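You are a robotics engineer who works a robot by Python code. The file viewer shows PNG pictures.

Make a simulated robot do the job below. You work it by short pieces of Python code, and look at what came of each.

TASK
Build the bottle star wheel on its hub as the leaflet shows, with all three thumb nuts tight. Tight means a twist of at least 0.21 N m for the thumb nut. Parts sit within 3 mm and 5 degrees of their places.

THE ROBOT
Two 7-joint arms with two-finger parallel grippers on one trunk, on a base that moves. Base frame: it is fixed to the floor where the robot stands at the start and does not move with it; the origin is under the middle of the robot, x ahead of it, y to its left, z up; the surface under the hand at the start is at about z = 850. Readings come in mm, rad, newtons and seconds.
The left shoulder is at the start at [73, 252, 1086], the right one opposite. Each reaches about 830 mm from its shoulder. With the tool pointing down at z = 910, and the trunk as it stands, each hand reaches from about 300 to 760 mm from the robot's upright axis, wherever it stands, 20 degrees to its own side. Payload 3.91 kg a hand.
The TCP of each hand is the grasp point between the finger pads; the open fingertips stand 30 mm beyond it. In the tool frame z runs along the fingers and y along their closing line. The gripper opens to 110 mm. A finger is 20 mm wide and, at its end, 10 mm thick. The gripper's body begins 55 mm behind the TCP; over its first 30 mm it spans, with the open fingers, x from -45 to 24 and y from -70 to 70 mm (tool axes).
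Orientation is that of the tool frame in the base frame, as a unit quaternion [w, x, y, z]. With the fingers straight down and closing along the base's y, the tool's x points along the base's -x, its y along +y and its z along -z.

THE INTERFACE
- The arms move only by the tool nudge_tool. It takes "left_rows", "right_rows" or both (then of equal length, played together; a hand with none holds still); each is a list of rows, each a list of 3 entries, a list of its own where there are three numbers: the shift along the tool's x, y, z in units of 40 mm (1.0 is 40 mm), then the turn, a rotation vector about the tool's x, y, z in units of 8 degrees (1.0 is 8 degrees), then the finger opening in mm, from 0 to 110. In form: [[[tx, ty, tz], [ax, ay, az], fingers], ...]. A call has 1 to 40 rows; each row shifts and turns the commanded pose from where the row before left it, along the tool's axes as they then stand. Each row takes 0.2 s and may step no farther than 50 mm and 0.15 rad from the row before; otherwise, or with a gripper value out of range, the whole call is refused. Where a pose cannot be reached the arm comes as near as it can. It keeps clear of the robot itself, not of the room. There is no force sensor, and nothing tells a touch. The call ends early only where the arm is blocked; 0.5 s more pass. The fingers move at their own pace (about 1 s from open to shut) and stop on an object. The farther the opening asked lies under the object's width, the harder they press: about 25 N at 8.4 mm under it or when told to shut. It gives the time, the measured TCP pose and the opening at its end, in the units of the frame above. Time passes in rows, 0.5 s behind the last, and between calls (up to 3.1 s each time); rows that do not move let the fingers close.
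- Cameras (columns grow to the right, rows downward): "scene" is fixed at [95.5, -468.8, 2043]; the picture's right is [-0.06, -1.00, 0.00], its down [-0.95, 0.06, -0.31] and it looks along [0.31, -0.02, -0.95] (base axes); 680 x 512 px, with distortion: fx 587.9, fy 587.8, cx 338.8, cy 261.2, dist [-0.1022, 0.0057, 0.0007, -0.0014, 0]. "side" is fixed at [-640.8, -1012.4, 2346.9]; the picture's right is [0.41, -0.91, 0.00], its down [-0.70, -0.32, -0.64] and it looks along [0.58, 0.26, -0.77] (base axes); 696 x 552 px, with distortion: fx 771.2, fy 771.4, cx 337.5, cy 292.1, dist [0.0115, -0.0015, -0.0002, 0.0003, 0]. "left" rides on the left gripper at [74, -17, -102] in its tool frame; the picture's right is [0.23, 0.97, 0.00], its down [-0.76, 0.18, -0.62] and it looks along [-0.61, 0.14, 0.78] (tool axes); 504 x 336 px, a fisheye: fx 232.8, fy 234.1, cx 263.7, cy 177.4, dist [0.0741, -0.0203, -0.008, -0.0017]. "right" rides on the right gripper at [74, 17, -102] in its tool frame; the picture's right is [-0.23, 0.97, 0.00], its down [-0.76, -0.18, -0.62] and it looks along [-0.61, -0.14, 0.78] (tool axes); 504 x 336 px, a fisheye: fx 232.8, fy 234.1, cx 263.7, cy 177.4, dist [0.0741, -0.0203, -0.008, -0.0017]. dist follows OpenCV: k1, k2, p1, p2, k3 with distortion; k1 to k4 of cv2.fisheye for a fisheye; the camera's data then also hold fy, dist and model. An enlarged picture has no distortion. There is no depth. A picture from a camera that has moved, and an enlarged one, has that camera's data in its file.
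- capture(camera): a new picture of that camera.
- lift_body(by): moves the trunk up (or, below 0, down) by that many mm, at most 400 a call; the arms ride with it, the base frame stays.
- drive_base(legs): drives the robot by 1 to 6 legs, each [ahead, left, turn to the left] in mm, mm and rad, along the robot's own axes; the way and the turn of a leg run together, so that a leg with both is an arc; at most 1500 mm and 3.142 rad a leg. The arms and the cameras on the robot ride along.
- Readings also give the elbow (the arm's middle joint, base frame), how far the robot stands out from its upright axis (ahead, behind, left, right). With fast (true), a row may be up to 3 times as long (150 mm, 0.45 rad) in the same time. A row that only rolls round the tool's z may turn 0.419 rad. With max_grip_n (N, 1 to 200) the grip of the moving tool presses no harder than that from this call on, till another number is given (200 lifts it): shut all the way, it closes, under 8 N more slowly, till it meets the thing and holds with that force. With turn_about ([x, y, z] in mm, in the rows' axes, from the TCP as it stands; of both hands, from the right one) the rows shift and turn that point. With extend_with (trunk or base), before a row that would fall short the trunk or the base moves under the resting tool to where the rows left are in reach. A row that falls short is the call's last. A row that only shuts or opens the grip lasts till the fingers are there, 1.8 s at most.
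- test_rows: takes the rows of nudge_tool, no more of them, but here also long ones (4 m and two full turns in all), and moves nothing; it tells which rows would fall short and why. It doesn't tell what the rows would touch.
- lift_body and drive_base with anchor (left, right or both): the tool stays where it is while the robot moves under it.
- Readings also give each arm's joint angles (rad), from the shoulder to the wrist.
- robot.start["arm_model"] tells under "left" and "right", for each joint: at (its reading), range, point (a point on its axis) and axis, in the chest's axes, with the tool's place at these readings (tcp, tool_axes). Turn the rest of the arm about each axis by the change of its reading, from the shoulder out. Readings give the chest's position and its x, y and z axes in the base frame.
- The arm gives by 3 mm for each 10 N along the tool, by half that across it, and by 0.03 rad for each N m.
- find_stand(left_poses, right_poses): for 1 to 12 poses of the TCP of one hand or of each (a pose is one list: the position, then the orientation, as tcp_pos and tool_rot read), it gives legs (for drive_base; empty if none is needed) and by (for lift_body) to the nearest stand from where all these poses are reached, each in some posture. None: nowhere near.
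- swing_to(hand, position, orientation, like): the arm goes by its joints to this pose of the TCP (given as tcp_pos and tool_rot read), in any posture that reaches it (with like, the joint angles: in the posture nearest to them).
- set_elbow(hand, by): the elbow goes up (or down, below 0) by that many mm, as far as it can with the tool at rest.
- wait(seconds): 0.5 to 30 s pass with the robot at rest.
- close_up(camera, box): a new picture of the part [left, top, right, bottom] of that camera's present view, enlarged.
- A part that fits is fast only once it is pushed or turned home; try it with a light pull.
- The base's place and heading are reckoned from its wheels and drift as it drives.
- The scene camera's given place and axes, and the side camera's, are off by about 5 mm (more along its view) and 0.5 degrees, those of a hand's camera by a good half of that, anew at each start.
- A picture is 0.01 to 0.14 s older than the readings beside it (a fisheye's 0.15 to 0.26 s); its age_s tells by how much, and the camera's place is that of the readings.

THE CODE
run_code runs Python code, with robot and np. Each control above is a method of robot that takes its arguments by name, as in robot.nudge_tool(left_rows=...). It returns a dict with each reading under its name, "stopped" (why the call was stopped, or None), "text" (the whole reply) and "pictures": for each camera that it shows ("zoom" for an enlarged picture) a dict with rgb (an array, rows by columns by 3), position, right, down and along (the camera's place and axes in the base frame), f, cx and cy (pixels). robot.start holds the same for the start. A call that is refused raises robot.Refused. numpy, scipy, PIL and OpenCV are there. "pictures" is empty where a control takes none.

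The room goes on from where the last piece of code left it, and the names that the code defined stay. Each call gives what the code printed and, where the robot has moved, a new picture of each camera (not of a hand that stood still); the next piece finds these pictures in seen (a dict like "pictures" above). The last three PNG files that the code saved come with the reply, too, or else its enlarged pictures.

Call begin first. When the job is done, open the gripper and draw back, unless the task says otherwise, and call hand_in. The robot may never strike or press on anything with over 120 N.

Request:
begin()

```text
The code runs in /workdir/runs/start0.
time: 0.0
left_tcp_pos: [363.8, -38.5, 1280.6]
left_tool_rot: [0.0, 0.001, 1.0, 0.0]
left_finger_gap: 109.9
left_joint angles: [2.875, 0.01, -1.323, 1.197, 2.265, -2.011, 1.449]
left_elbow: [308.1, 225.8, 1326.0]
right_tcp_pos: [314.1, -347.3, 1289.2]
right_tool_rot: [0.002, 0.001, 1.0, -0.001]
right_finger_gap: 109.9
right_joint angles: [0.588, 2.313, 0.688, 1.686, -0.635, 2.011, -2.539]
right_elbow: [84.1, -485.7, 1323.6]
trunk travel left (down, up): [-350.0, 164.0]
robot x, y, heading: [-0.5, 1.6, -0.004]
stands out: [412.0, 306.0, 313.0, 565.0]
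chest position: [55.8, -0.1, 1096.3]
chest axes: [[0.8595, 0.0, -0.5112], [0.0, 1.0, 0.0], [0.5112, 0.0, 0.8595]]
at 0 s; pictures: scene, right, left, side
```

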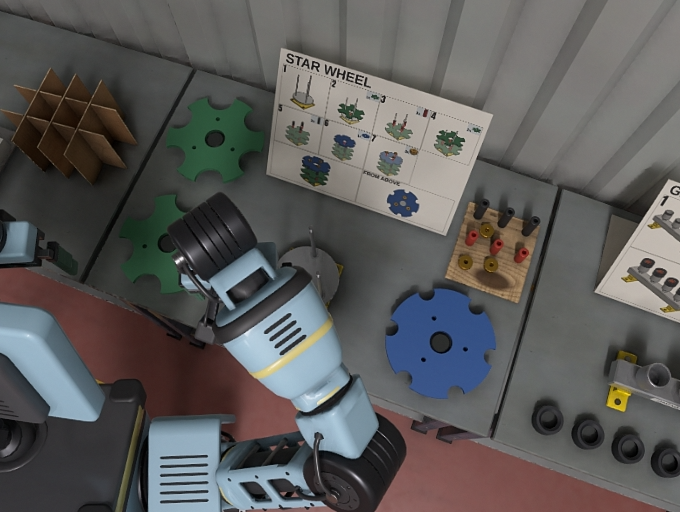

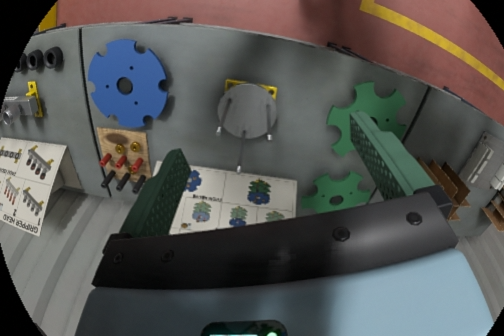

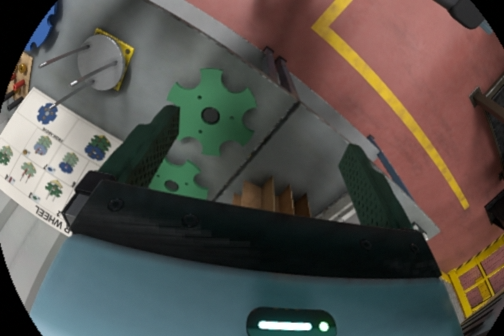

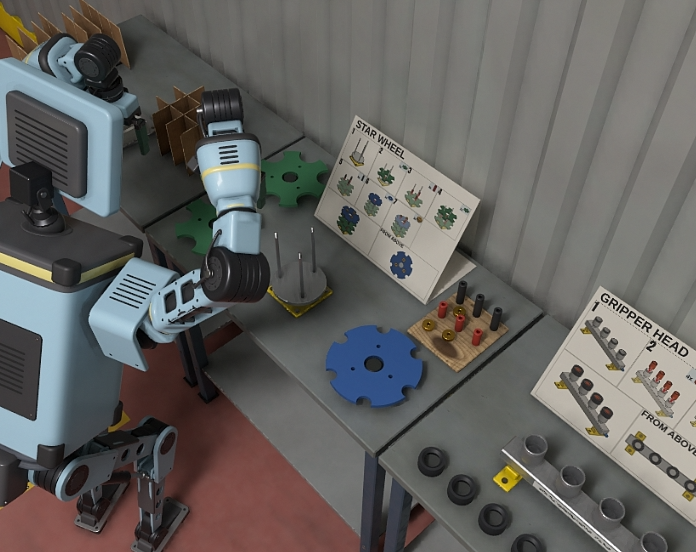

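```python
import os
print(os.getcwd())
print(robot.start.keys())
print(robot.start['arm_model'])
r=robot.close_up(camera='scene', box=[260,40,500,240])
print(r['text'])
r=robot.close_up(camera='scene', box=[270,55,390,145])
r=robot.close_up(camera='scene', box=[370,85,490,175])
```

```text
/workdir/runs/start0
dict_keys(['stopped', 'text', 'time', 'left_tcp_pos', 'left_tool_rot', 'left_finger_gap', 'left_joint angles', 'left_elbow', 'right_tcp_pos', 'right_tool_rot', 'right_finger_gap', 'right_joint angles', 'right_elbow', 'trunk travel left (down, up)', 'robot x, y, heading', 'stands out', 'chest position', 'chest axes', 'pictures', 'arm_model'])
{'left': {'at': [2.87543, 0.01082, -1.32244, 1.1966, 2.26544, -2.0101, 1.44793], 'range': [[-1.15192, 2.96706], [-0.40143, 2.56563], [-2.56563, 2.56563], [0.03491, 2.51327], [-2.86234, 2.86234], [-2.00713, 2.00713], [-3.00197, 3.00197]], 'point': [[20.0, 182.0, 0.0], [20.0, 252.0, 0.0], [46.3, 253.1, 96.3], [100.5, 226.5, 323.3], [98.4, 149.1, 390.9], [72.9, -38.5, 479.1], [101.0, -38.5, 431.9]], 'axis': [[0.0, -1.0, 0.0], [-0.9648, 0.0, 0.263], [-0.263, -0.0108, -0.9647], [0.9359, -0.2458, -0.2524], [0.122, 0.8982, -0.4222], [-0.853, -0.1226, -0.5074], [-0.5112, 0.0, 0.8595]], 'slides': [False, False, False, False, False, False, False], 'tcp': [170.1, -38.5, 315.8], 'tool_axes': [[-0.8595, 0.0, -0.5112], [0.0, 1.0, 0.0], [0.5112, 0.0, -0.8595]]}, 'right': {'at': [0.58748, 2.31239, 0.68853, 1.68581, -0.63513, 2.00992, -2.54015], 'range': [[-1.15192, 2.96706], [-0.40143, 2.56563], [-2.56563, 2.56563], [0.03491, 2.51327], [-2.86234, 2.86234], [-2.00713, 2.00713], [-3.00197, 3.00197]], 'point': [[20.0, -182.0, 0.0], [20.0, -252.0, 0.0], [-17.4, -325.6, 56.1], [-93.1, -484.5, 211.6], [-61.3, -454.8, 304.8], [27.2, -348.1, 461.0],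 [55.3, -348.0, 413.8]], 'axis': [[0.0, -1.0, 0.0], [-0.8324, 0.0, -0.5542], [-0.3744, -0.7374, 0.5622], [-0.8444, 0.5216, 0.1218], [0.4235, 0.5109, 0.748], [-0.4852, 0.8253, -0.289], [0.5123, 0.0005, -0.8588]], 'slides': [False, False, False, False, False, False, False], 'tcp': [124.5, -348.0, 297.8], 'tool_axes': [[-0.8588, 0.0013, -0.5123], [0.0008, 1.0, 0.0011], [0.5123, 0.0005, -0.8588]]}}
2.50 times; it has an f, cx and cy of its own
at 0 s; pictures: 002_zoom.png, 003_zoom.png, 004_zoom.png
```

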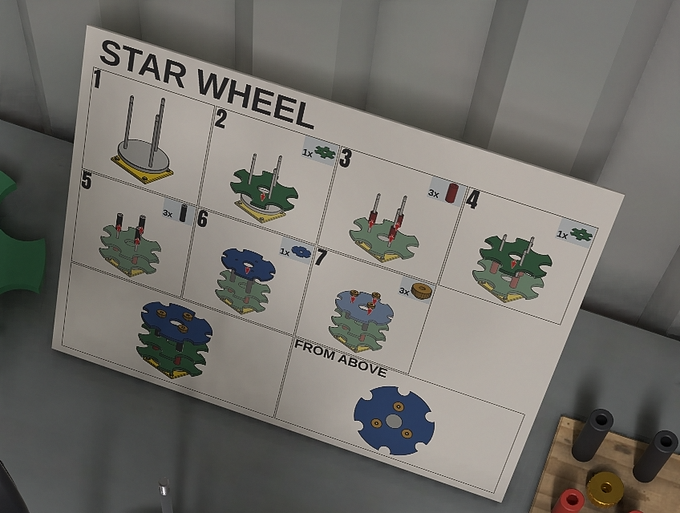

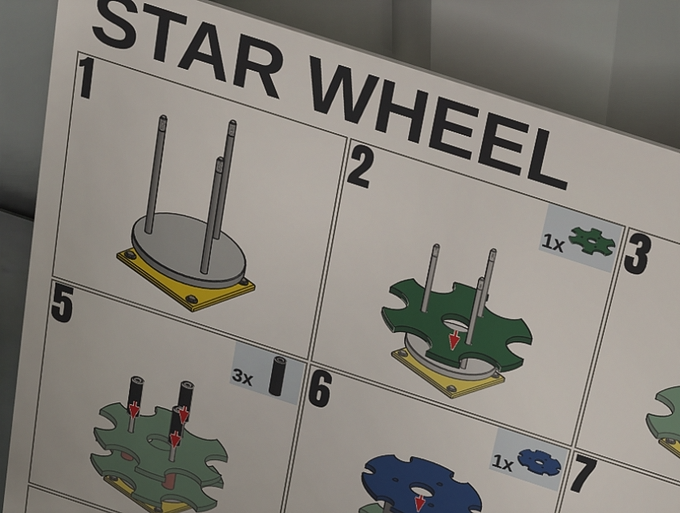

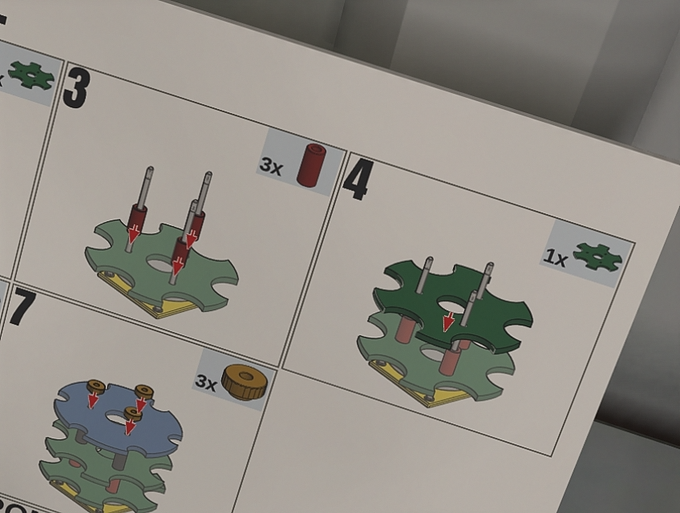

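```python
r=robot.close_up(camera='scene', box=[275,110,385,195])
r=robot.close_up(camera='scene', box=[345,150,455,235])
r=robot.close_up(camera='scene', box=[430,190,570,310])
```

```text
at 0 s; pictures: 005_zoom.png, 006_zoom.png, 007_zoom.png
```

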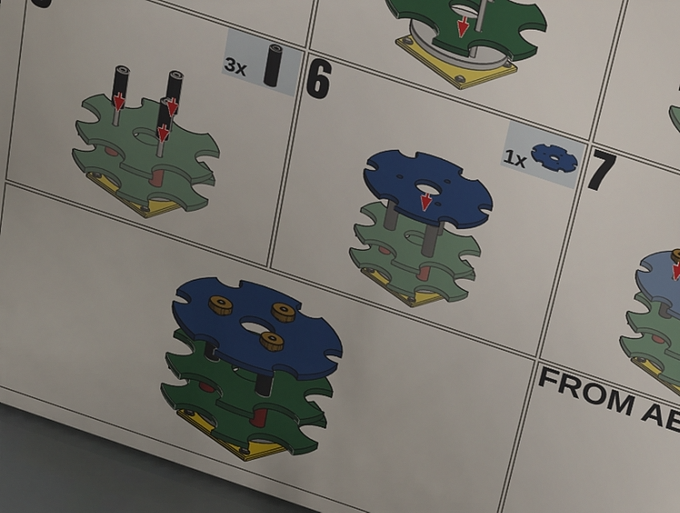

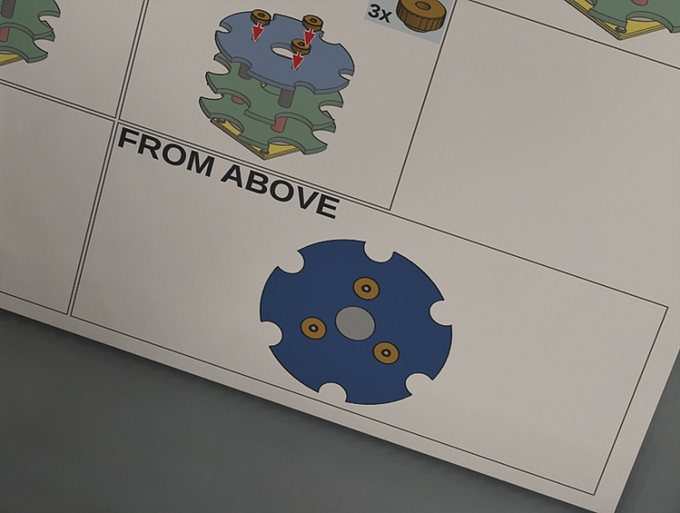

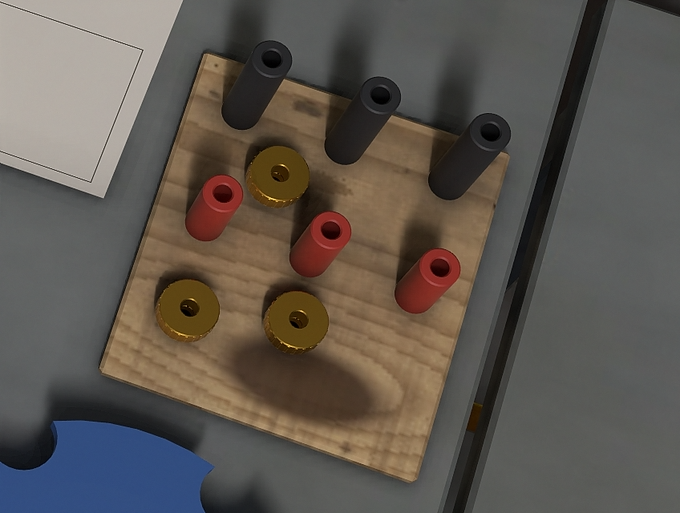

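```python
r=robot.close_up(camera='side', box=[240,210,360,330])
r=robot.close_up(camera='side', box=[310,270,520,420])
r=robot.close_up(camera='right', box=[190,60,310,180])
```

```text
at 0 s; pictures: 008_zoom.png, 009_zoom.png, 010_zoom.png
```

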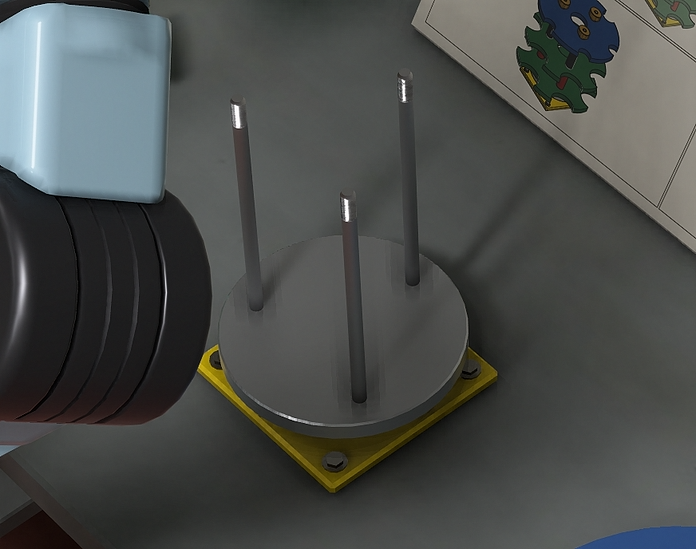

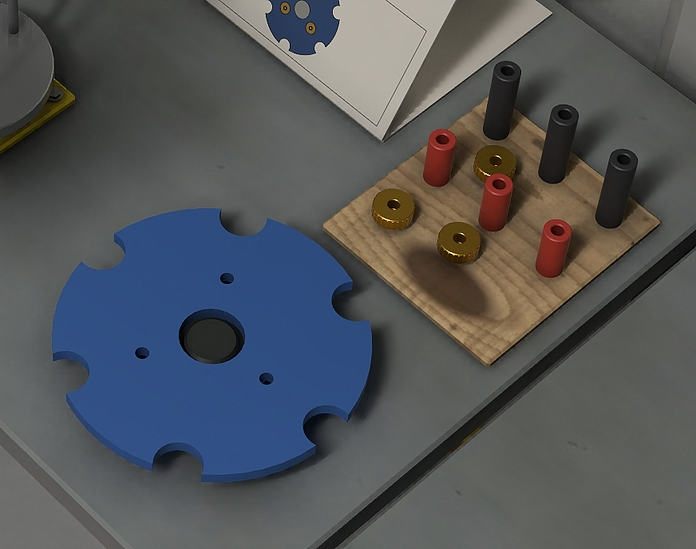

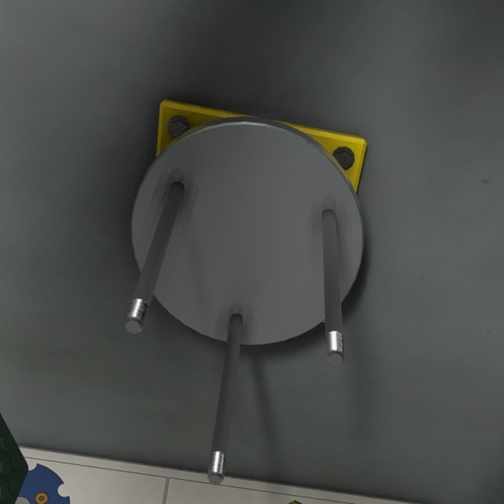

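```python
for k,v in robot.start['pictures'].items():
    print(k,{a:(b if a!='rgb' else b.shape) for a,b in v.items()})
print({a:(b if a!='rgb' else b.shape) for a,b in r['pictures']['zoom'].items()})
print(os.listdir('.'))
print([x for x in dir(robot) if not x.startswith('_')])
r=robot.close_up(camera='side', box=[170,140,340,280])
r=robot.close_up(camera='scene', box=[110,80,280,300])
r=robot.close_up(camera='left', box=[140,50,280,200])
```

```text
scene {'position': array([  95.5, -468.8, 2043. ]), 'right': array([-0.0583, -0.9983,  0.    ]), 'down': array([-0.9486,  0.0554, -0.3115]), 'along': array([ 0.311 , -0.0182, -0.9503]), 'f': 587.9, 'cx': 338.8, 'cy': 261.2, 'fy': 587.8, 'dist': array([-0.1022,  0.0057,  0.0007, -0.0014,  0.    ]), 'model': 'radial', 'age_s': 0.035, 'rgb': (512, 680, 3)}
right {'position': array([ 242.1, -331.6, 1391.8]), 'right': array([0.225 , 0.9744, 0.0024]), 'down': array([ 0.7613, -0.1774,  0.6236]), 'along': array([ 0.608 , -0.1386, -0.7817]), 'f': 232.8, 'cx': 263.7, 'cy': 177.4, 'fy': 234.1, 'dist': array([ 0.0741, -0.0203, -0.008 , -0.0017]), 'model': 'fisheye', 'age_s': 0.2, 'rgb': (336, 504, 3)}
left {'position': array([ 288.7,  -53.7, 1384.4]), 'right': array([-2.272e-01,  9.739e-01, -3.000e-04]), 'down': array([0.7621, 0.178 , 0.6226]), 'along': array([ 0.6064,  0.1413, -0.7826]), 'f': 232.8, 'cx': 263.7, 'cy': 177.4, 'fy': 234.1, 'dist': array([ 0.0741, -0.0203, -0.008 , -0.0017]), 'model': 'fisheye', 'age_s': 0.213, 'rgb': (336, 504, 3)}
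side {'position': array([ -640.8, -1012.4,  2346.9]), 'right': array([ 0.409 , -0.9125,  0.    ]), 'down': array([-0.7043, -0.3156, -0.6359]), 'along': array([ 0.5803,  0.2601, -0.7718]), 'f': 771.2, 'cx': 337.5, 'cy': 292.1, 'fy': 771.4, 'dist': array([ 0.0115, -0.0015, -0.0002,  0.0003,  0.    ]), 'model': 'radial', 'age_s': 0.038, 'rgb': (552, 696, 3)}
{'position': array([ 242.1, -331.6, 1391.8]), 'right': array([0.225 , 0.9744, 0.0024]), 'down': array([ 0.7613, -0.1774,  0.6236]), 'along': array([ 0.608 , -0.1386, -0.7817]), 'f': 891.1, 'cx': 311.5, 'cy': 493.8, 'age_s': 0.2, 'rgb': (504, 504, 3)}
['now.json', '.link', '.new', '.mark', '.shown', 'printed.txt', 'pics']
['Refused', 'start']
at 0 s; pictures: 011_zoom.png, 012_zoom.png, 013_zoom.png
```

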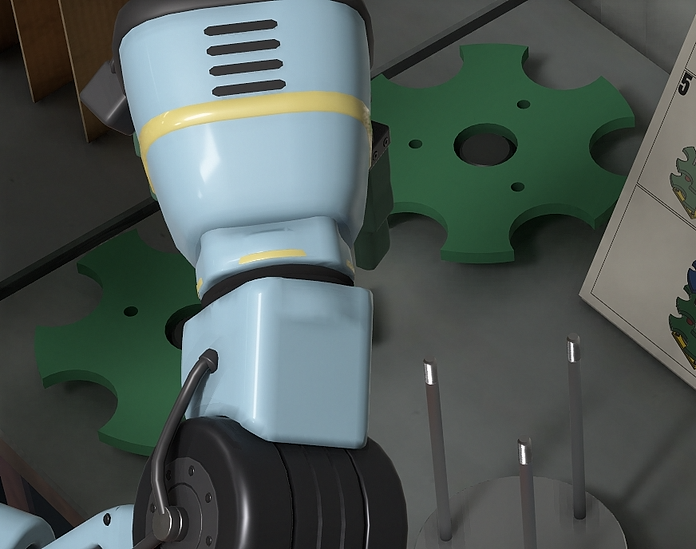

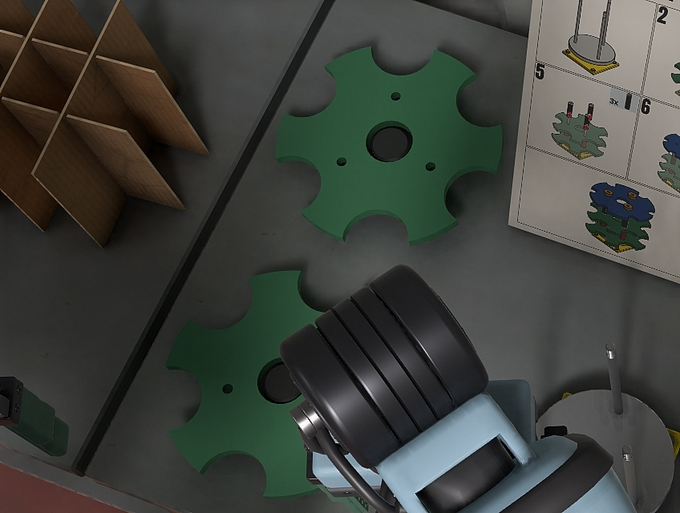

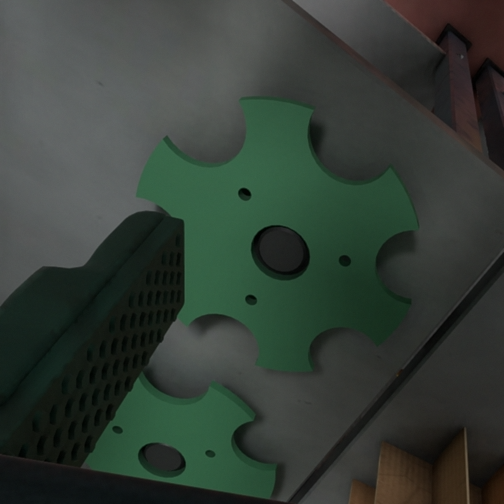

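```python
lib = r'''
import numpy as np, cv2, pickle
from scipy.spatial.transform import Rotation as Rot
from scipy.optimize import least_squares
from PIL import Image
np.set_printoptions(precision=2, suppress=True, linewidth=160)
def camR(p):
    M=np.array([p['right'],p['down'],p['along']],float).T
    u,s,vt=np.linalg.svd(M); return u@vt
def Kof(p): return np.array([[p['f'],0,p['cx']],[0,p.get('fy',p['f']),p['cy']],[0,0,1.]])
def camray(p,uv):
    uv=np.array(uv,float).reshape(-1,1,2); K=Kof(p)
    m=p.get('model')
    if m=='fisheye': n=cv2.fisheye.undistortPoints(uv,K,np.array(p['dist'],float))
    elif m=='radial': n=cv2.undistortPoints(uv,K,np.array(p['dist'],float))
    else: n=(uv-K[:2,2])/np.array([K[0,0],K[1,1]])
    n=n.reshape(-1,2); d=np.c_[n,np.ones(len(n))]
    return d/np.linalg.norm(d,axis=1,keepdims=True)
def ray(p,uv):
    d=camray(p,uv)@camR(p).T
    return d[0] if np.ndim(uv)==1 else d
def proj(p,X):
    X=np.array(X,float); one=X.ndim==1
    Xc=(X.reshape(-1,3)-p['position'])@camR(p); K=Kof(p); m=p.get('model')
    if m=='fisheye': uv=cv2.fisheye.projectPoints(Xc.reshape(-1,1,3),np.zeros(3),np.zeros(3),K,np.array(p['dist'],float))[0]
    elif m=='radial': uv=cv2.projectPoints(Xc.reshape(-1,1,3),np.zeros(3),np.zeros(3),K,np.array(p['dist'],float))[0]
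    else: uv=Xc[:,:2]/Xc[:,2:]*np.array([K[0,0],K[1,1]])+K[:2,2]
    uv=uv.reshape(-1,2); return uv[0] if one else uv
def onz(p,uv,z):
    d=ray(p,uv); o=np.array(p['position'],float)
    t=(z-o[2])/d[...,2]
    return o+d*np.expand_dims(t,-1)
def tri(*obs):
    A=np.zeros((3,3)); b=np.zeros(3); L=[]
    for p,uv in obs:
        d=ray(p,uv); P=np.eye(3)-np.outer(d,d); A+=P; b+=P@p['position']; L.append((P,p['position']))
    X=np.linalg.solve(A,b)
    return X,np.array([np.linalg.norm(P@(X-o)) for P,o in L])
def q2R(q): return Rot.from_quat([q[1],q[2],q[3],q[0]]).as_matrix()
def R2q(R):
    q=Rot.from_matrix(R).as_quat(); return [float(q[3]),float(q[0]),float(q[1]),float(q[2])]
def Rz(a): return Rot.from_euler('z',a,degrees=True).as_matrix()
def Ry(a): return Rot.from_euler('y',a,degrees=True).as_matrix()
def Rx(a): return Rot.from_euler('x',a,degrees=True).as_matrix()
RD=np.diag([-1.,1,-1])
def save(name,img): Image.fromarray(np.ascontiguousarray(img).astype(np.uint8)).save(name)
'''
open('lib.py','w').write(lib); exec(lib)
def zoom(cam,box):
    return robot.close_up(camera=cam,box=[int(round(b)) for b in box])['pictures']['zoom']
zs=zoom('side',[240,210,360,330]); zr=zoom('right',[190,60,310,180])
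# stud tops
for a,b in [((237,99),(336,358)),((404,73),(216,479)),((348,195),(134,326))]:
    print('top',tri((zs,a),(zr,b)))
for a,b in [((256,307),(329,212)),((412,283),(236,317)),((359,399),(177,186))]:
    print('bot',tri((zs,a),(zr,b)))
print('corner',tri((zs,(334,488)),(zr,(162,100))))
zsb=zoom('side',[310,270,520,420]); zc=zoom('scene',[430,190,570,310])
for n,a,b in [('blk',(507,70),(271,59)),('blk',(564,113),(380,95)),('blk',(624,158),(490,131)),('red',(442,138),(222,192)),('red',(498,183),(331,230)),('red',(557,229),(440,267)),('nut',(394,204),(189,308)),('nut',(460,238),(298,319)),('nut',(496,161),(280,173)),('board',(488,363),(415,481)),('board',(324,227),(101,371))]:
    print(n,tri((zsb,a),(zc,b)))
S=robot.start['pictures']
print('blue',tri((zsb,(211,335)),(S['scene'],(440.5,342))), tri((zsb,(211,335)),(S['right'],(125,86))))
print('g1',tri((S['left'],(211,115)),(S['scene'],(168,243))))
print('g2',tri((S['side'],(289,176)),(S['scene'],(215,138.5))))
```

```text
top (array([ 442.79, -366.41, 1044.43]), array([3.06, 3.06]))
top (array([ 494.6 , -437.33, 1045.23]), array([2.16, 2.16]))
top (array([ 405.95, -447.87, 1045.9 ]), array([2.36, 2.36]))
bot (array([ 438.57, -367.05,  885.46]), array([4.72, 4.72]))
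bot (array([ 491.47, -437.64,  883.33]), array([3.44, 3.44]))
bot (array([ 403.01, -447.46,  886.94]), array([3.88, 3.88]))
corner (array([ 365.01, -448.46,  854.38]), array([5., 5.]))
blk (array([ 567.05, -799.25,  935.6 ]), array([0.79, 0.79]))
blk (array([ 544.48, -849.05,  936.81]), array([0.7, 0.7]))
blk (array([ 523.02, -899.59,  936.17]), array([0.8, 0.8]))
red (array([ 508.48, -772.99,  910.58]), array([0.69, 0.69]))
red (array([ 485.06, -822.92,  912.01]), array([0.52, 0.52]))
red (array([ 463.26, -873.16,  911.78]), array([0.71, 0.71]))
nut (array([ 459.  , -756.57,  882.55]), array([1.13, 1.13]))
nut (array([ 450.24, -809.65,  881.93]), array([0.95, 0.95]))
nut (array([ 527.37, -811.16,  881.78]), array([0.61, 0.61]))
board (array([ 368.79, -860.02,  865.42]), array([0.76, 0.76]))
board (array([ 435.3 , -713.75,  860.66]), array([0.94, 0.94]))
blue (array([ 292.53, -682.65,  895.18]), array([1.25, 1.25])) (array([ 295.12, -680.55,  887.52]), array([3.19, 3.19]))
g1 (array([ 540.72, -127.61,  860.03]), array([4.49, 4.49]))
g2 (array([ 768.34, -234.23,  904.86]), array([0.39, 0.39]))
at 0 s; pictures: 015_zoom.png, 016_zoom.png, 017_zoom.png
```

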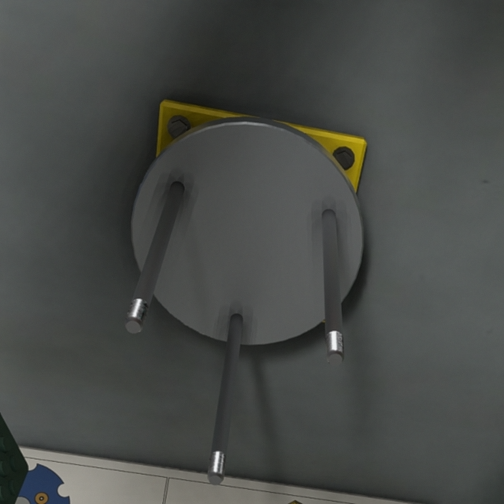

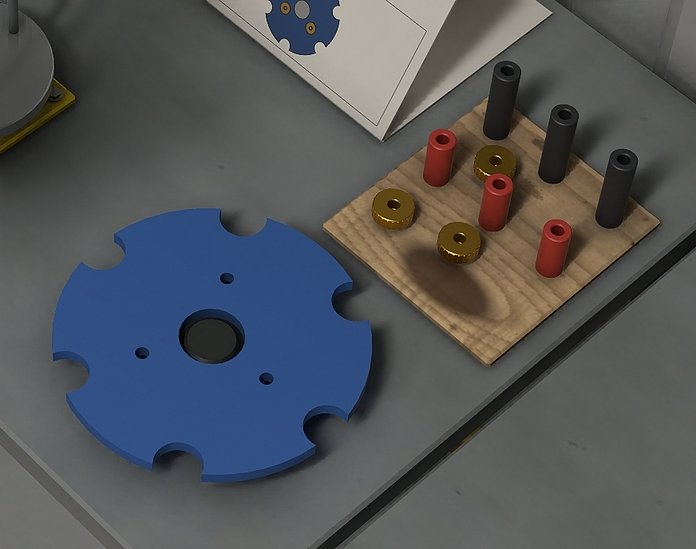

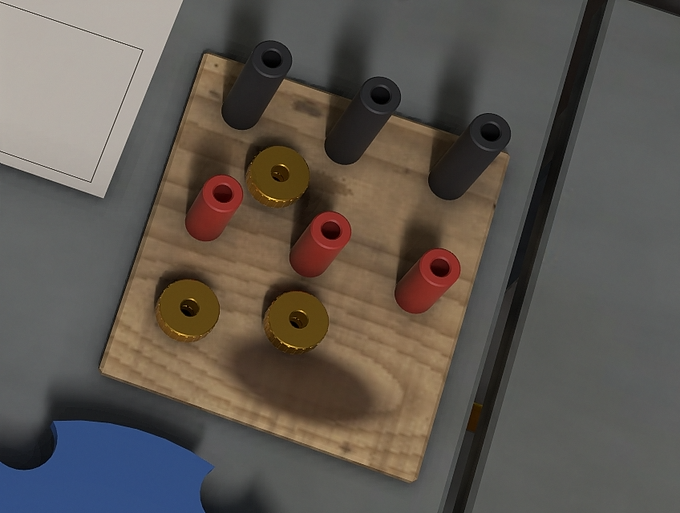

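```python
lib2 = r'''
ST={}   # last readings
CMD={}  # commanded pose per hand (p,R)
GAP={'left':110.,'right':110.}
def upd(r):
    for k,v in r.items():
        if k not in ('pictures',): ST[k]=v
    return r
def meas(h): return np.array(ST[h+'_tcp_pos'],float), q2R(ST[h+'_tool_rot'])
def sync(h=None):
    for hh in ([h] if h else ['left','right']): CMD[hh]=meas(hh)
def mkrows(p0,R0,path,gaps):
    rows=[]
    for (p,R),g in zip(path,gaps):
        t=R0.T@(p-p0)/40.; w=np.degrees(Rot.from_matrix(R0.T@R).as_rotvec())/8.
        rows.append([[float(x) for x in t],[float(x) for x in w],float(g)]); p0,R0=p,R
    return rows
def interp(p0,R0,p1,R1,n):
    rv=Rot.from_matrix(R0.T@R1).as_rotvec()
    return [(p0+(p1-p0)*k/n, R0@Rot.from_rotvec(rv*k/n).as_matrix()) for k in range(1,n+1)]
def nsteps(p0,R0,p1,R1,step,astep):
    return max(1,int(np.ceil(np.linalg.norm(p1-p0)/step)),int(np.ceil(np.linalg.norm(Rot.from_matrix(R0.T@R1).as_rotvec())/astep)))
def err(h):
    p,R=meas(h); pc,Rc=CMD[h]
    return p-pc, np.degrees(Rot.from_matrix(R@Rc.T).as_rotvec())
def report(h):
    p,R=meas(h); e,a=err(h)
    print(h,'p',p,'err',e,'aerr',a,'gap',ST[h+'_finger_gap'],'J',np.array(ST[h+'_joint angles']),'stop',ST.get('stopped'))
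def play(paths,gaps=None,quiet=False,**kw):
    n=len(next(iter(paths.values())))
    for i in range(0,n,40):
        a={}
        for h,path in paths.items():
            g=gaps[h] if gaps and h in gaps else [GAP[h]]*n
            a[h+'_rows']=mkrows(*CMD[h],path[i:i+40],g[i:i+40])
        r=upd(robot.nudge_tool(**a,**kw))
        for h,path in paths.items():
            CMD[h]=path[i:i+40][-1]
            if gaps and h in gaps: GAP[h]=gaps[h][i:i+40][-1]
        if r['stopped']:
            print('STOPPED',r['text'])
            for h in paths: report(h); sync(h)
            raise RuntimeError('stopped: '+str(r['stopped']))
    if not quiet:
        for h in paths: report(h)
    return r
def move(h,p=None,R=None,step=30,astep=0.12,g=None,**kw):
    p0,R0=CMD[h]; p=p0 if p is None else np.array(p,float); R=R0 if R is None else R
    path=interp(p0,R0,p,R,nsteps(p0,R0,p,R,step,astep))
    return play({h:path},{h:[g]*len(path)} if g is not None else None,**kw)
def rel(h,d,**kw): return move(h,CMD[h][0]+np.array(d,float),**kw)
def move2(tg,step=30,astep=0.12,**kw):
    n=max(nsteps(*CMD[h],np.array(p,float),R,step,astep) for h,(p,R) in tg.items())
    return play({h:interp(*CMD[h],np.array(p,float),R,n) for h,(p,R) in tg.items()},**kw)
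def grip(h,g,n=2,**kw):
    hs=[h] if isinstance(h,str) else h
    return play({x:[CMD[x]]*n for x in hs},{x:[g]*n for x in hs},**kw)
def test(h,poses):
    rows=mkrows(*CMD[h],[(np.array(p,float),R) for p,R in poses],[GAP[h]]*len(poses))
    r=robot.test_rows(**{h+'_rows':rows}); print(r['text']); return r
def swing(h,p,R,like=None):
    a=dict(hand=h,position=[float(x) for x in p],orientation=R2q(R))
    if like is not None: a['like']=[float(x) for x in like]
    r=upd(robot.swing_to(**a)); CMD[h]=(np.array(p,float),R); report(h)
    if r['stopped']: sync(h); raise RuntimeError(r['text'])
    return r
def zoom(cam,box):
    z=robot.close_up(camera=cam,box=[int(round(b)) for b in box])['pictures']['zoom']
    z['cam']=cam
    if cam in ('left','right'): z['tool']=meas(cam)
    return z
def cap(cam):
    z=robot.capture(camera=cam)['pictures'][cam]; z['cam']=cam
    if cam in ('left','right'): z['tool']=meas(cam)
    return z
'''
open('lib2.py','w').write(lib2); exec(lib2)
upd(robot.start); sync()
sc=S['scene']; sd=S['side']
print('edge scene',onz(sc,[(85,284),(492,437),(680,497)],850))
print('edge side',onz(sd,[(378,456),(270,335),(130,220)],850))
print('edge right',onz(S['right'],[(200,25),(300,42),(400,72)],850))
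print('leaflet',onz(sc,[(267,175),(445,235)],850), tri((sc,(282,48)),(sd,(356,115))), tri((sc,(492,115)),(sd,(480,200))))
zg=zoom('scene',[155,85,275,195]); zb=zoom('scene',[375,280,505,405])
```

```text
edge scene [[  466.41    55.21   850.  ]
 [  103.56  -772.66   850.  ]
 [  -45.46 -1140.59   850.  ]]
edge side [[ 105.59 -772.76  850.  ]
 [ 296.35 -414.47  850.  ]
 [ 485.62  111.59  850.  ]]
edge right [[ 225.73 -467.25  850.  ]
 [ 315.16 -265.83  850.  ]
 [ 417.41  -25.51  850.  ]]
leaflet [[ 699.35 -342.2   850.  ]
 [ 532.39 -725.92  850.  ]] (array([ 831.01, -403.78, 1120.92]), array([0.4, 0.4])) (array([ 663.99, -783.84, 1118.48]), array([0.91, 0.91]))
at 0 s; pictures: 018_zoom.png, 019_zoom.png
```

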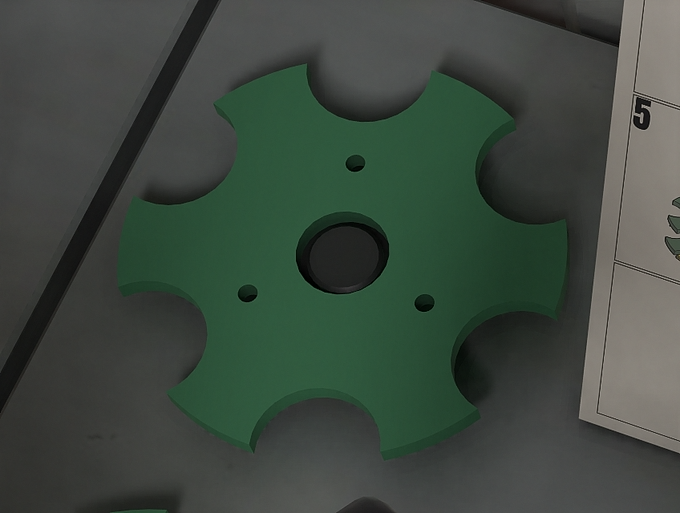

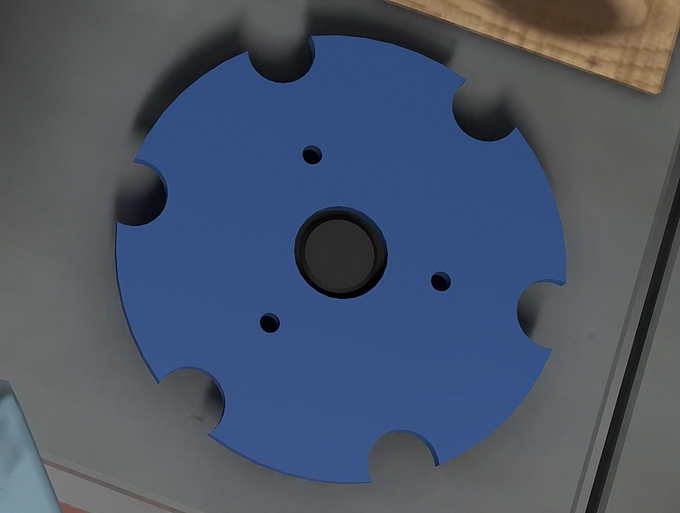

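```python
def polar(P,c):
    d=np.array(P)[:,:2]-c[:2]; return np.c_[np.hypot(*d.T),np.degrees(np.arctan2(d[:,1],d[:,0]))]
z=890
H=onz(zg,[(355,163),(247.5,293),(424.5,302.5)],z); c=H.mean(0); print('g2',c,polar(H,c))
print('tips',polar(onz(zg,[(306,64),(433,70),(515,120),(567,220),(559,309),(479,410),(384,451),(251,443),(169,391),(118,285),(135,197),(214,104)],z),c))
print('pocket',polar(onz(zg,[(362,121),(325,388),(207,335)],z),c)); print('hole',polar(onz(zg,[(296,253),(389,251),(345,211)],z),c))
print('small',np.linalg.norm(np.diff(onz(zg,[(414.5,302),(434.5,302)],z),axis=0)))
H=onz(zb,[(312,154.5),(441,281),(270,322.5)],z); c=H.mean(0); print('blue',c,polar(H,c))
print('tips',polar(onz(zb,[(248,50),(313,36),(465,79),(516,127),(566,282),(551,348),(439,465),(371,481),(209,433),(160,381),(135,159)],z),c))
print('pocket',polar(onz(zb,[(288,83),(517,308),(167,202)],z),c)); print('hole',polar(onz(zb,[(294.5,252),(387.5,252)],z),c))
z1=zoom('right',[0,100,504,336]); z2=zoom('side',[20,20,180,180]); z3=zoom('side',[170,70,310,310])
```

```text
g2 [ 777.96 -230.9   890.  ] [[  50.14   -6.71]
 [  50.05  113.28]
 [  50.1  -126.8 ]]
tips [[ 109.93   10.  ]
 [ 110.45  -23.82]
 [ 110.21  -50.75]
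 [ 110.8   -84.01]
 [ 111.84 -109.53]
 [ 111.34 -143.56]
 [ 110.58 -169.22]
 [ 109.42  156.98]
 [ 108.81  130.55]
 [ 109.75   96.12]
 [ 108.85   70.19]
 [ 108.99   36.42]]
pocket [[ 74.17  -7.12]
 [ 73.92 173.97]
 [ 77.28 122.56]]
hole [[ 22.69  87.64]
 [ 22.81 -91.54]
 [ 23.    -2.77]]
small 9.734363893554308
blue [ 292.4  -683.57  890.  ] [[  50.04   10.19]
 [  50.05 -109.87]
 [  50.    130.15]]
tips [[ 110.21   18.59]
 [ 109.83    0.9 ]
 [ 109.89  -40.82]
 [ 110.04  -58.67]
 [ 109.87 -101.05]
 [ 109.41 -118.61]
 [ 110.02 -161.41]
 [ 109.81 -179.01]
 [ 110.37  138.75]
 [ 109.95  121.29]
 [ 109.79   61.67]]
pocket [[  87.91   11.06]
 [  88.37 -111.4 ]
 [  87.91   70.28]]
hole [[ 22.74  86.67]
 [ 22.77 -93.36]]
at 0 s; pictures: 020_zoom.png, 021_zoom.png, 022_zoom.png
```

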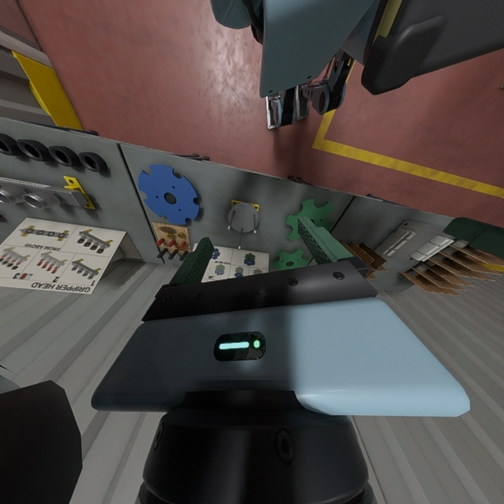

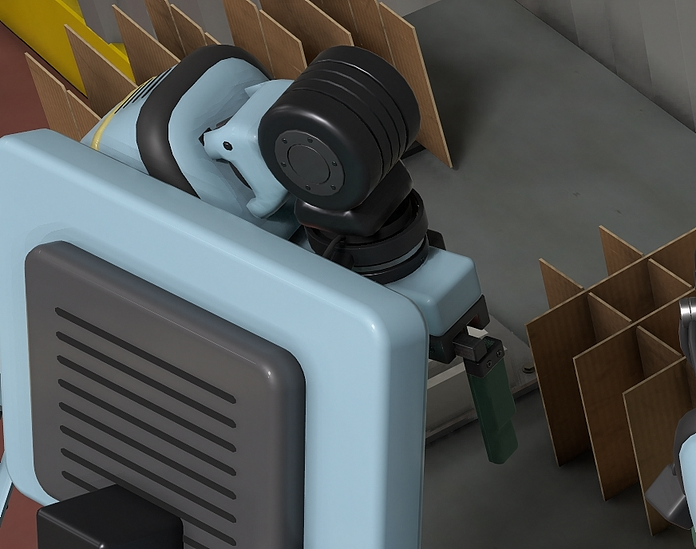

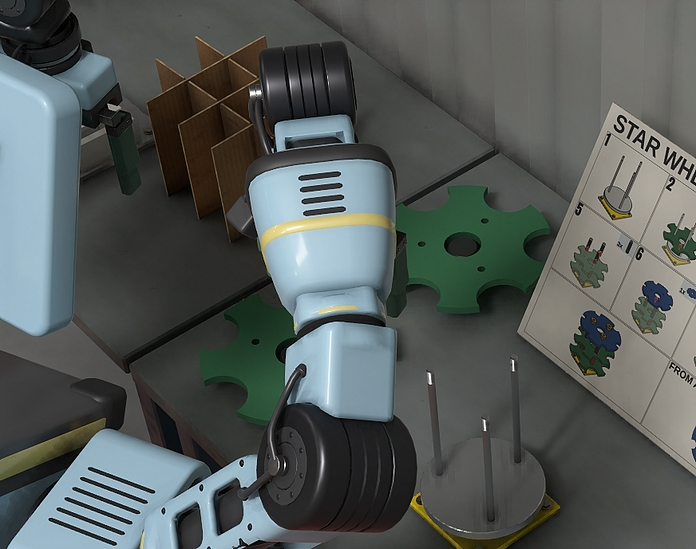

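```python
lib3 = r'''
AM=robot.start['arm_model']
def fk(h,q,full=False):
    m=AM[h]; R=np.eye(3); t=np.zeros(3); pts=[]
    for i in range(7):
        a=np.array(m['axis'][i],float); a/=np.linalg.norm(a); p=np.array(m['point'][i],float)
        pts.append(R@p+t)
        Ri=Rot.from_rotvec(a*(q[i]-m['at'][i])).as_matrix()
        t=R@(p-Ri@p)+t; R=R@Ri
    T=np.array(m['tool_axes'],float).T
    if full: return R@np.array(m['tcp'])+t,R@T,np.array(pts)
    return R@np.array(m['tcp'])+t,R@T
def chest(): return np.array(ST['chest position'],float),np.array(ST['chest axes'],float).T
def ik(h,p,R,ch=None,q0=None,w=0.02):
    cp,cR=ch if ch is not None else chest()
    pl=cR.T@(np.array(p)-cp); Rl=cR.T@R
    lo,hi=np.array(AM[h]['range']).T; mid=(lo+hi)/2; half=(hi-lo)/2
    def f(q):
        a,b=fk(h,q); return np.r_[(a-pl)/100,Rot.from_matrix(b@Rl.T).as_rotvec(),w*((q-mid)/half)**3]
    s=least_squares(f,np.clip(q0,lo+1e-3,hi-1e-3),bounds=(lo,hi),max_nfev=60)
    e=f(s.x); return s.x,np.linalg.norm(e[:3])*100,np.linalg.norm(e[3:6]),np.min(np.minimum(s.x-lo,hi-s.x))
def ikall(h,p,R,ch=None,n=10,seed=0):
    rg=np.random.default_rng(seed); lo,hi=np.array(AM[h]['range']).T; out=[]
    cp,cR=ch if ch is not None else chest()
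    for k in range(n):
        q,e,a,mg=ik(h,p,R,ch,lo+(hi-lo)*rg.uniform(.15,.85,7))
        if e<2 and a<0.02 and not any(np.abs(q-o[0]).max()<0.3 for o in out): out.append((q,mg,cR@fk(h,q,True)[2][3]+cp))
    return sorted(out,key=lambda o:-o[1])
def Rt(az,tilt,camtop=True):
    # fingers point along azimuth az, tilt from straight down; closing line level; camera on the upper (far) side or lower (near) side
    a=np.radians(az); t=np.radians(tilt); hdir=np.array([np.cos(a),np.sin(a),0.])
    z=hdir*np.sin(t)+np.array([0,0,-np.cos(t)]); x=hdir*np.cos(t)+np.array([0,0,np.sin(t)])
    if not camtop: x=-x
    return np.array([x,np.cross(z,x),z]).T
'''
open('lib3.py','w').write(lib3); exec(lib3)
cp,cR=chest()
for h in ('left','right'):
    a,b=fk(h,ST[h+'_joint angles']); print(cR@a+cp)
print(onz(S['left'],[(211,115),(199,97),(234,118),(201,130)],890))
import time; t0=time.time()
ch0=(np.array([56.,0,1096]),cR)
for u0 in (40,110):
  print('--- u0',u0)
  for name,h,p,R in [('g1','left',(546-80,103+46,890),Rt(-30,55)),('g2','left',(706,120,890),Rt(-13,55)),('hubL','left',(577-80,-200+46,890),Rt(-30,55)),('hubLup','left',(577-80,-200+46,1070),Rt(-30,55)),
                   ('blk','right',(843,-610,915),Rt(0,40)),('stud0','right',(627,-200,1090),Rt(30,40)),('stud1','right',(552,-157,925),Rt(0,40)),('nut','right',(812,-527,900),Rt(0,0)),('nuthub','right',(552,-157,1070),Rt(0,0))]:
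    o=ikall(h,np.array(p)-[u0,-200,0],R,ch0,n=5)
    print(name,[(x[0],round(x[1],2),x[2].round()) for x in o[:2]])
print(time.time()-t0)
```

```text
[ 363.45  -38.67 1280.3 ]
[ 314.78 -348.15 1288.66]
[[ 521.72 -123.95  890.  ]
 [ 483.4  -156.03  890.  ]
 [ 518.34  -70.36  890.  ]
 [ 565.26 -143.78  890.  ]]
--- u0 40
g1 [(array([ 0.42,  2.03, -0.53,  2.39,  2.38,  0.25,  2.36]), np.float64(0.13), array([ 115.,  557., 1216.])), (array([-0.  ,  1.02,  0.49,  2.39, -1.94,  0.87, -0.05]), np.float64(0.13), array([ 13., 543., 933.]))]
g2 [(array([ 1.51,  0.99, -1.02,  1.73, -2.36,  0.79,  0.6 ]), np.float64(0.5), array([251., 515., 983.])), (array([ 1.23,  0.81, -0.57,  1.73, -2.41,  0.97,  0.35]), np.float64(0.45), array([246., 483., 917.]))]
hubL [(array([ 1.35,  0.59, -1.15,  2.38,  0.29, -1.41, -2.2 ]), np.float64(0.13), array([295., 413., 894.])), (array([ 1.69,  0.66, -1.49,  2.38, -2.82,  1.32,  1.24]), np.float64(0.05), array([332., 431., 974.]))]
hubLup [(array([ 2.24,  0.64, -1.34,  2.38, -2.18,  1.39,  1.27]), np.float64(0.14), array([ 354.,  427., 1130.])), (array([ 2.19,  0.63, -1.29,  2.38,  0.95, -1.42, -1.9 ]), np.float64(0.14), array([ 358.,  424., 1117.]))]
blk [(array([ 2.02,  0.54, -1.41,  0.61, -1.75,  0.88,  0.08]), np.float64(0.58), array([ 372., -399., 1064.])), (array([-1.07,  2.57,  1.54,  0.67, -1.63,  0.8 ,  0.13]), np.float64(0.0), array([ 368., -408., 1075.]))]
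stud0 [(array([ 2.29,  0.36, -1.35,  1.67,  1.27, -1.35, -2.32]), np.float64(0.66), array([ 388., -343., 1151.])), (array([ 2.31,  0.37, -1.38,  1.67, -1.85,  1.32,  0.82]), np.float64(0.65), array([ 386., -344., 1157.]))]
stud1 [(array([ 2.28,  0.11, -1.78,  1.85, -2.15,  1.48,  1.83]), np.float64(0.51), array([ 403., -258., 1138.])), (array([ 1.23, -0.23, -0.79,  1.85, -0.18, -2.01, -2.41]), np.float64(0.0), array([ 293., -155.,  854.]))]
nut []
nuthub [(array([ 2.52,  0.03, -1.62,  1.24, -1.17,  1.67,  1.21]), np.float64(0.33), array([ 380., -233., 1217.])), (array([ 2.47,  0.03, -1.54,  1.24,  1.9 , -1.72, -1.91]), np.float64(0.28), array([ 385., -233., 1204.]))]
--- u0 110
g1 []
g2 [(array([ 1.11,  1.02, -0.59,  2.01, -2.44,  0.95,  0.57]), np.float64(0.42), array([195., 528., 942.])), (array([ 0.96, -0.02,  0.34,  2.01,  0.33, -1.56,  2.68]), np.float64(0.32), array([236., 255., 794.]))]
hubL []
hubLup []
blk [(array([ 1.96,  0.86, -1.39,  1.21, -1.95,  0.95,  0.42]), np.float64(0.91), array([ 311., -484., 1055.])), (array([ 1.74,  0.8 , -0.98,  1.21, -2.15,  1.1 ,  0.33]), np.float64(0.72), array([ 313., -472., 1010.]))]
stud0 [(array([ 2.35,  0.42, -1.37,  1.92, -1.85,  1.39,  1.03]), np.float64(0.59), array([ 378., -360., 1168.])), (array([ 2.34,  0.42, -1.36,  1.92,  1.28, -1.41, -2.12]), np.float64(0.59), array([ 380., -360., 1164.]))]
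stud1 [(array([ 2.34,  0.06, -1.8 ,  2.05, -2.1 ,  1.57,  2.04]), np.float64(0.44), array([ 399., -243., 1157.]))]
nut [(array([ 2.13,  0.37, -1.63,  0.53, -1.52,  1.56,  0.16]), np.float64(0.45), array([ 394., -346., 1091.])), (array([ 2.09,  0.38, -1.5 ,  0.54,  1.5 , -1.6 , -2.98]), np.float64(0.02), array([ 394., -346., 1084.]))]
nuthub [(array([ 2.54,  0.1 , -1.55,  1.53, -1.15,  1.64,  1.45]), np.float64(0.36), array([ 377., -257., 1225.])), (array([ 2.49,  0.1 , -1.5 ,  1.53,  1.95, -1.69, -1.67]), np.float64(0.31), array([ 383., -256., 1212.]))]
20.5036141872406
at 0 s; pictures: none, as the robot has not moved
```

```python
r=upd(robot.drive_base(legs=[[0,0,-0.411],[-10,-190,0]])); print(r['text']); sync()
```

```text
time: 3.7
left_tcp_pos: [233.2, -354.2, 1280.9]
left_tool_rot: [-0.001, 0.206, 0.979, 0.001]
left_finger_gap: 109.9
left_joint angles: [2.876, 0.01, -1.323, 1.196, 2.265, -2.011, 1.449]
left_elbow: [285.7, -88.4, 1323.1]
right_tcp_pos: [62.9, -619.8, 1288.8]
right_tool_rot: [0.001, 0.207, 0.978, 0.0]
right_finger_gap: 109.9
right_joint angles: [0.588, 2.313, 0.689, 1.686, -0.635, 2.011, -2.539]
right_elbow: [-204.3, -653.2, 1326.1]
trunk travel left (down, up): [-350.0, 164.0]
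robot x, y, heading: [-85.4, -172.7, -0.416]
stands out: [412.0, 306.0, 313.0, 564.0]
chest position: [-33.0, -196.6, 1097.4]
chest axes: [[0.7861, -0.3474, -0.5113], [0.4038, 0.9148, -0.0006], [0.4679, -0.206, 0.8594]]
at 4 s; pictures: scene, right, left, side
```

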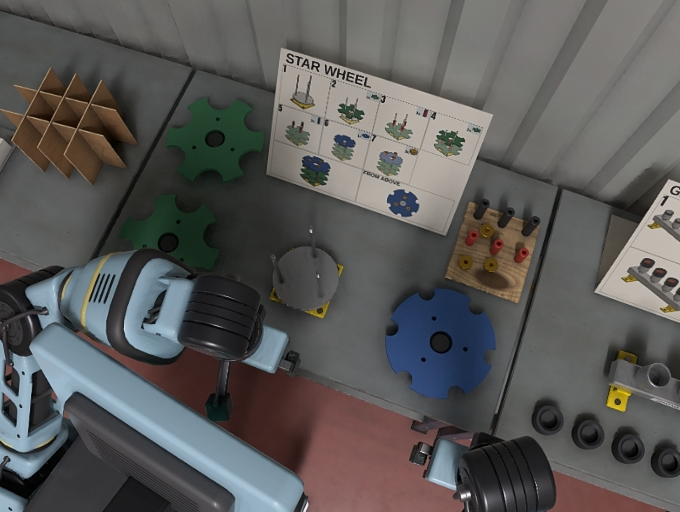

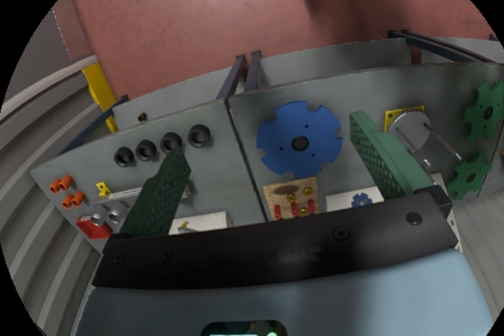

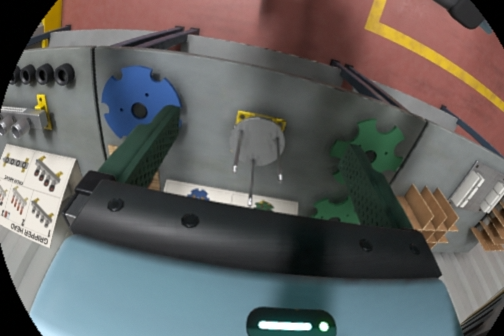

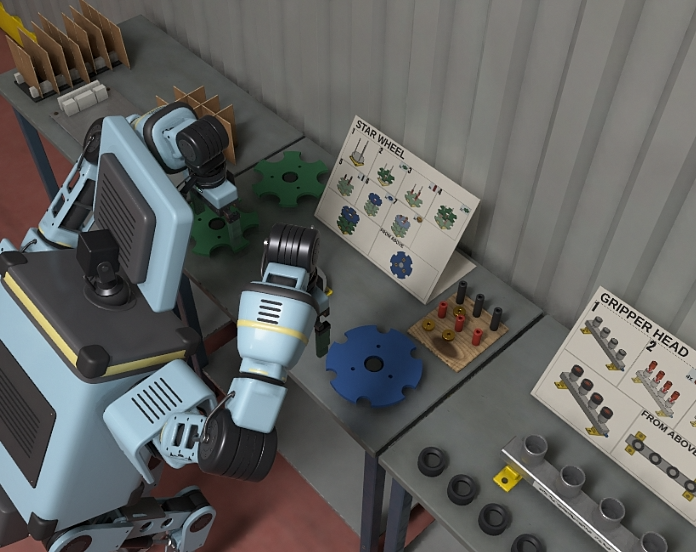

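```python
def dirv(a): return np.array([np.cos(np.radians(a)),np.sin(np.radians(a)),0.])
G1=np.array([522,-124,890.]); G2=np.array([778,-231,890.]); HUB=np.array([447,-417,885.])
for name,p,R in [('g1',G1+105*dirv(126)+[0,0,10],Rt(-54,55)),('g1up',G1+105*dirv(126)+[0,0,200],Rt(-54,55)),('hub',HUB+105*dirv(126)+[0,0,10],Rt(-54,55)),('hubup',HUB+105*dirv(126)+[0,0,200],Rt(-54,55)),('g2',G2+105*dirv(143),Rt(-37,55))]:
    o=ikall('left',p,R,n=6)
    print(name)
    for x in o[:4]: print('   ',x[0],round(x[1],2),x[2].round())
test('left',[(G1+105*dirv(126)+[0,0,220],Rt(-54,55))])
```

```text
g1
    [ 0.33  2.07 -0.4   2.36  2.42  0.24  2.38] 0.16 [ 258.  277. 1225.]
    [ 0.07  1.11  0.41  2.36 -1.96  0.83  0.03] 0.16 [174. 320. 953.]
g1up
    [ 0.9   2.24 -0.33  2.32  2.42 -0.3   2.79] 0.19 [ 151.  289. 1283.]
    [ 0.23  1.44  0.8   2.32 -1.51  1.07  0.22] 0.19 [ 231.  326. 1061.]
    [ 0.4   1.42  0.65  2.32  1.62 -1.11 -2.92] 0.08 [ 236.  323. 1051.]
hub
    [ 1.38  0.57 -1.11  2.27  0.36 -1.34 -2.26] 0.24 [358.  78. 902.]
    [ 1.8   0.66 -1.55  2.27  0.39 -1.2  -1.89] 0.24 [ 403.   83. 1003.]
    [ 1.45  0.6  -1.18  2.27 -2.77  1.31  0.94] 0.09 [368.  81. 918.]
hubup
    [ 2.22  0.63 -1.32  2.25 -2.16  1.33  1.15] 0.26 [ 413.   71. 1128.]
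    [ 2.23  0.63 -1.32  2.25  0.99 -1.33 -1.99] 0.26 [ 413.   71. 1129.]
    [-0.46  2.51  1.34  2.25  1.05 -1.   -1.77] 0.06 [ 377.   88. 1236.]
g2
    [ 1.59  0.88 -1.06  1.53 -2.28  0.75  0.48] 0.58 [372. 163. 985.]
    [ 1.35  0.73 -0.63  1.53 -2.37  0.93  0.26] 0.49 [356. 136. 925.]
    [ 1.68  0.91 -1.21  1.53  0.87 -0.7  -2.59] 0.41 [ 376.  166. 1003.]
    [-0.71  2.35  0.78  1.53  0.66 -0.29 -1.76] 0.22 [ 396.  134. 1146.]
left hand would fall short: row 1 (row 1: joint 1, 7 at its end (1 is at the shoulder); short by 68.0 mm and 0.436 rad; another posture of the arm reaches the last pose; with extend_with the robot looks for a place from which the rows are in reach)
at 4 s; pictures: scene, side
```

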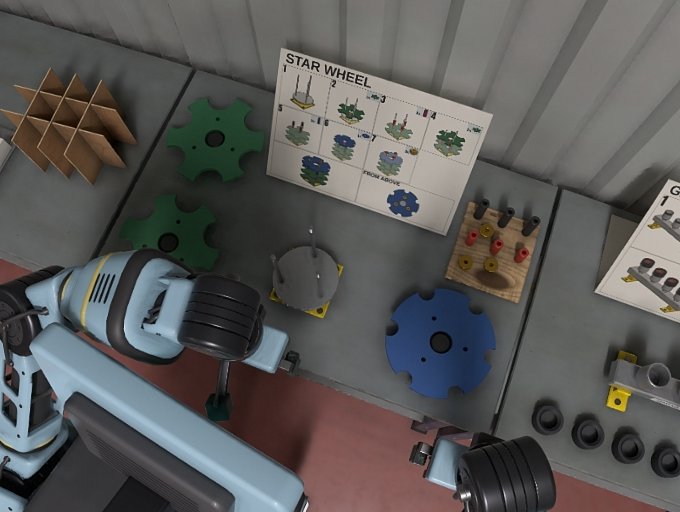

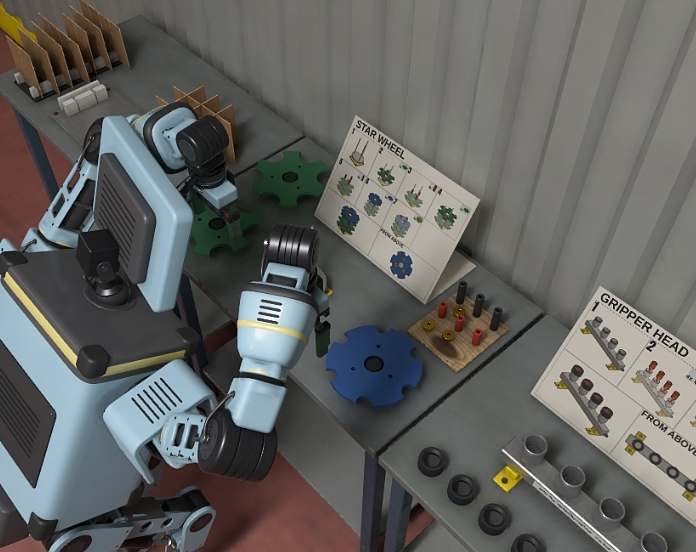

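```python
r=swing('left',HUB+150*dirv(126)+[0,0,290],Rt(-54,55),like=[2.2,0.8,-1.3,2.2,-2.2,1.2,1.0]); print(r['text'])
```

```text
left p [ 359.  -296.2 1174.8] err [ 0.17 -0.55 -0.2 ] aerr [ 0.2  -0.01  0.07] gap 109.9 J [ 2.51  0.7  -1.27  2.24 -1.83  1.35  1.13] stop None
time: 10.3
left_tcp_pos: [359.0, -296.2, 1174.8]
left_tool_rot: [0.208, 0.791, -0.403, 0.411]
left_finger_gap: 109.9
left_joint angles: [2.513, 0.696, -1.274, 2.238, -1.829, 1.354, 1.131]
left_elbow: [390.6, 99.0, 1200.2]
right_tcp_pos: [62.7, -620.7, 1288.7]
right_tool_rot: [0.001, 0.207, 0.978, 0.0]
right_finger_gap: 109.9
right_joint angles: [0.588, 2.313, 0.688, 1.686, -0.635, 2.009, -2.539]
right_elbow: [-205.5, -651.5, 1326.4]
trunk travel left (down, up): [-350.0, 164.0]
robot x, y, heading: [-85.6, -173.1, -0.416]
stands out: [513.0, 306.0, 514.0, 565.0]
chest position: [-34.2, -196.7, 1095.4]
chest axes: [[0.7863, -0.3472, -0.5111], [0.4039, 0.9148, 0.0], [0.4675, -0.2064, 0.8595]]
at 10 s; pictures: scene, left, side
```

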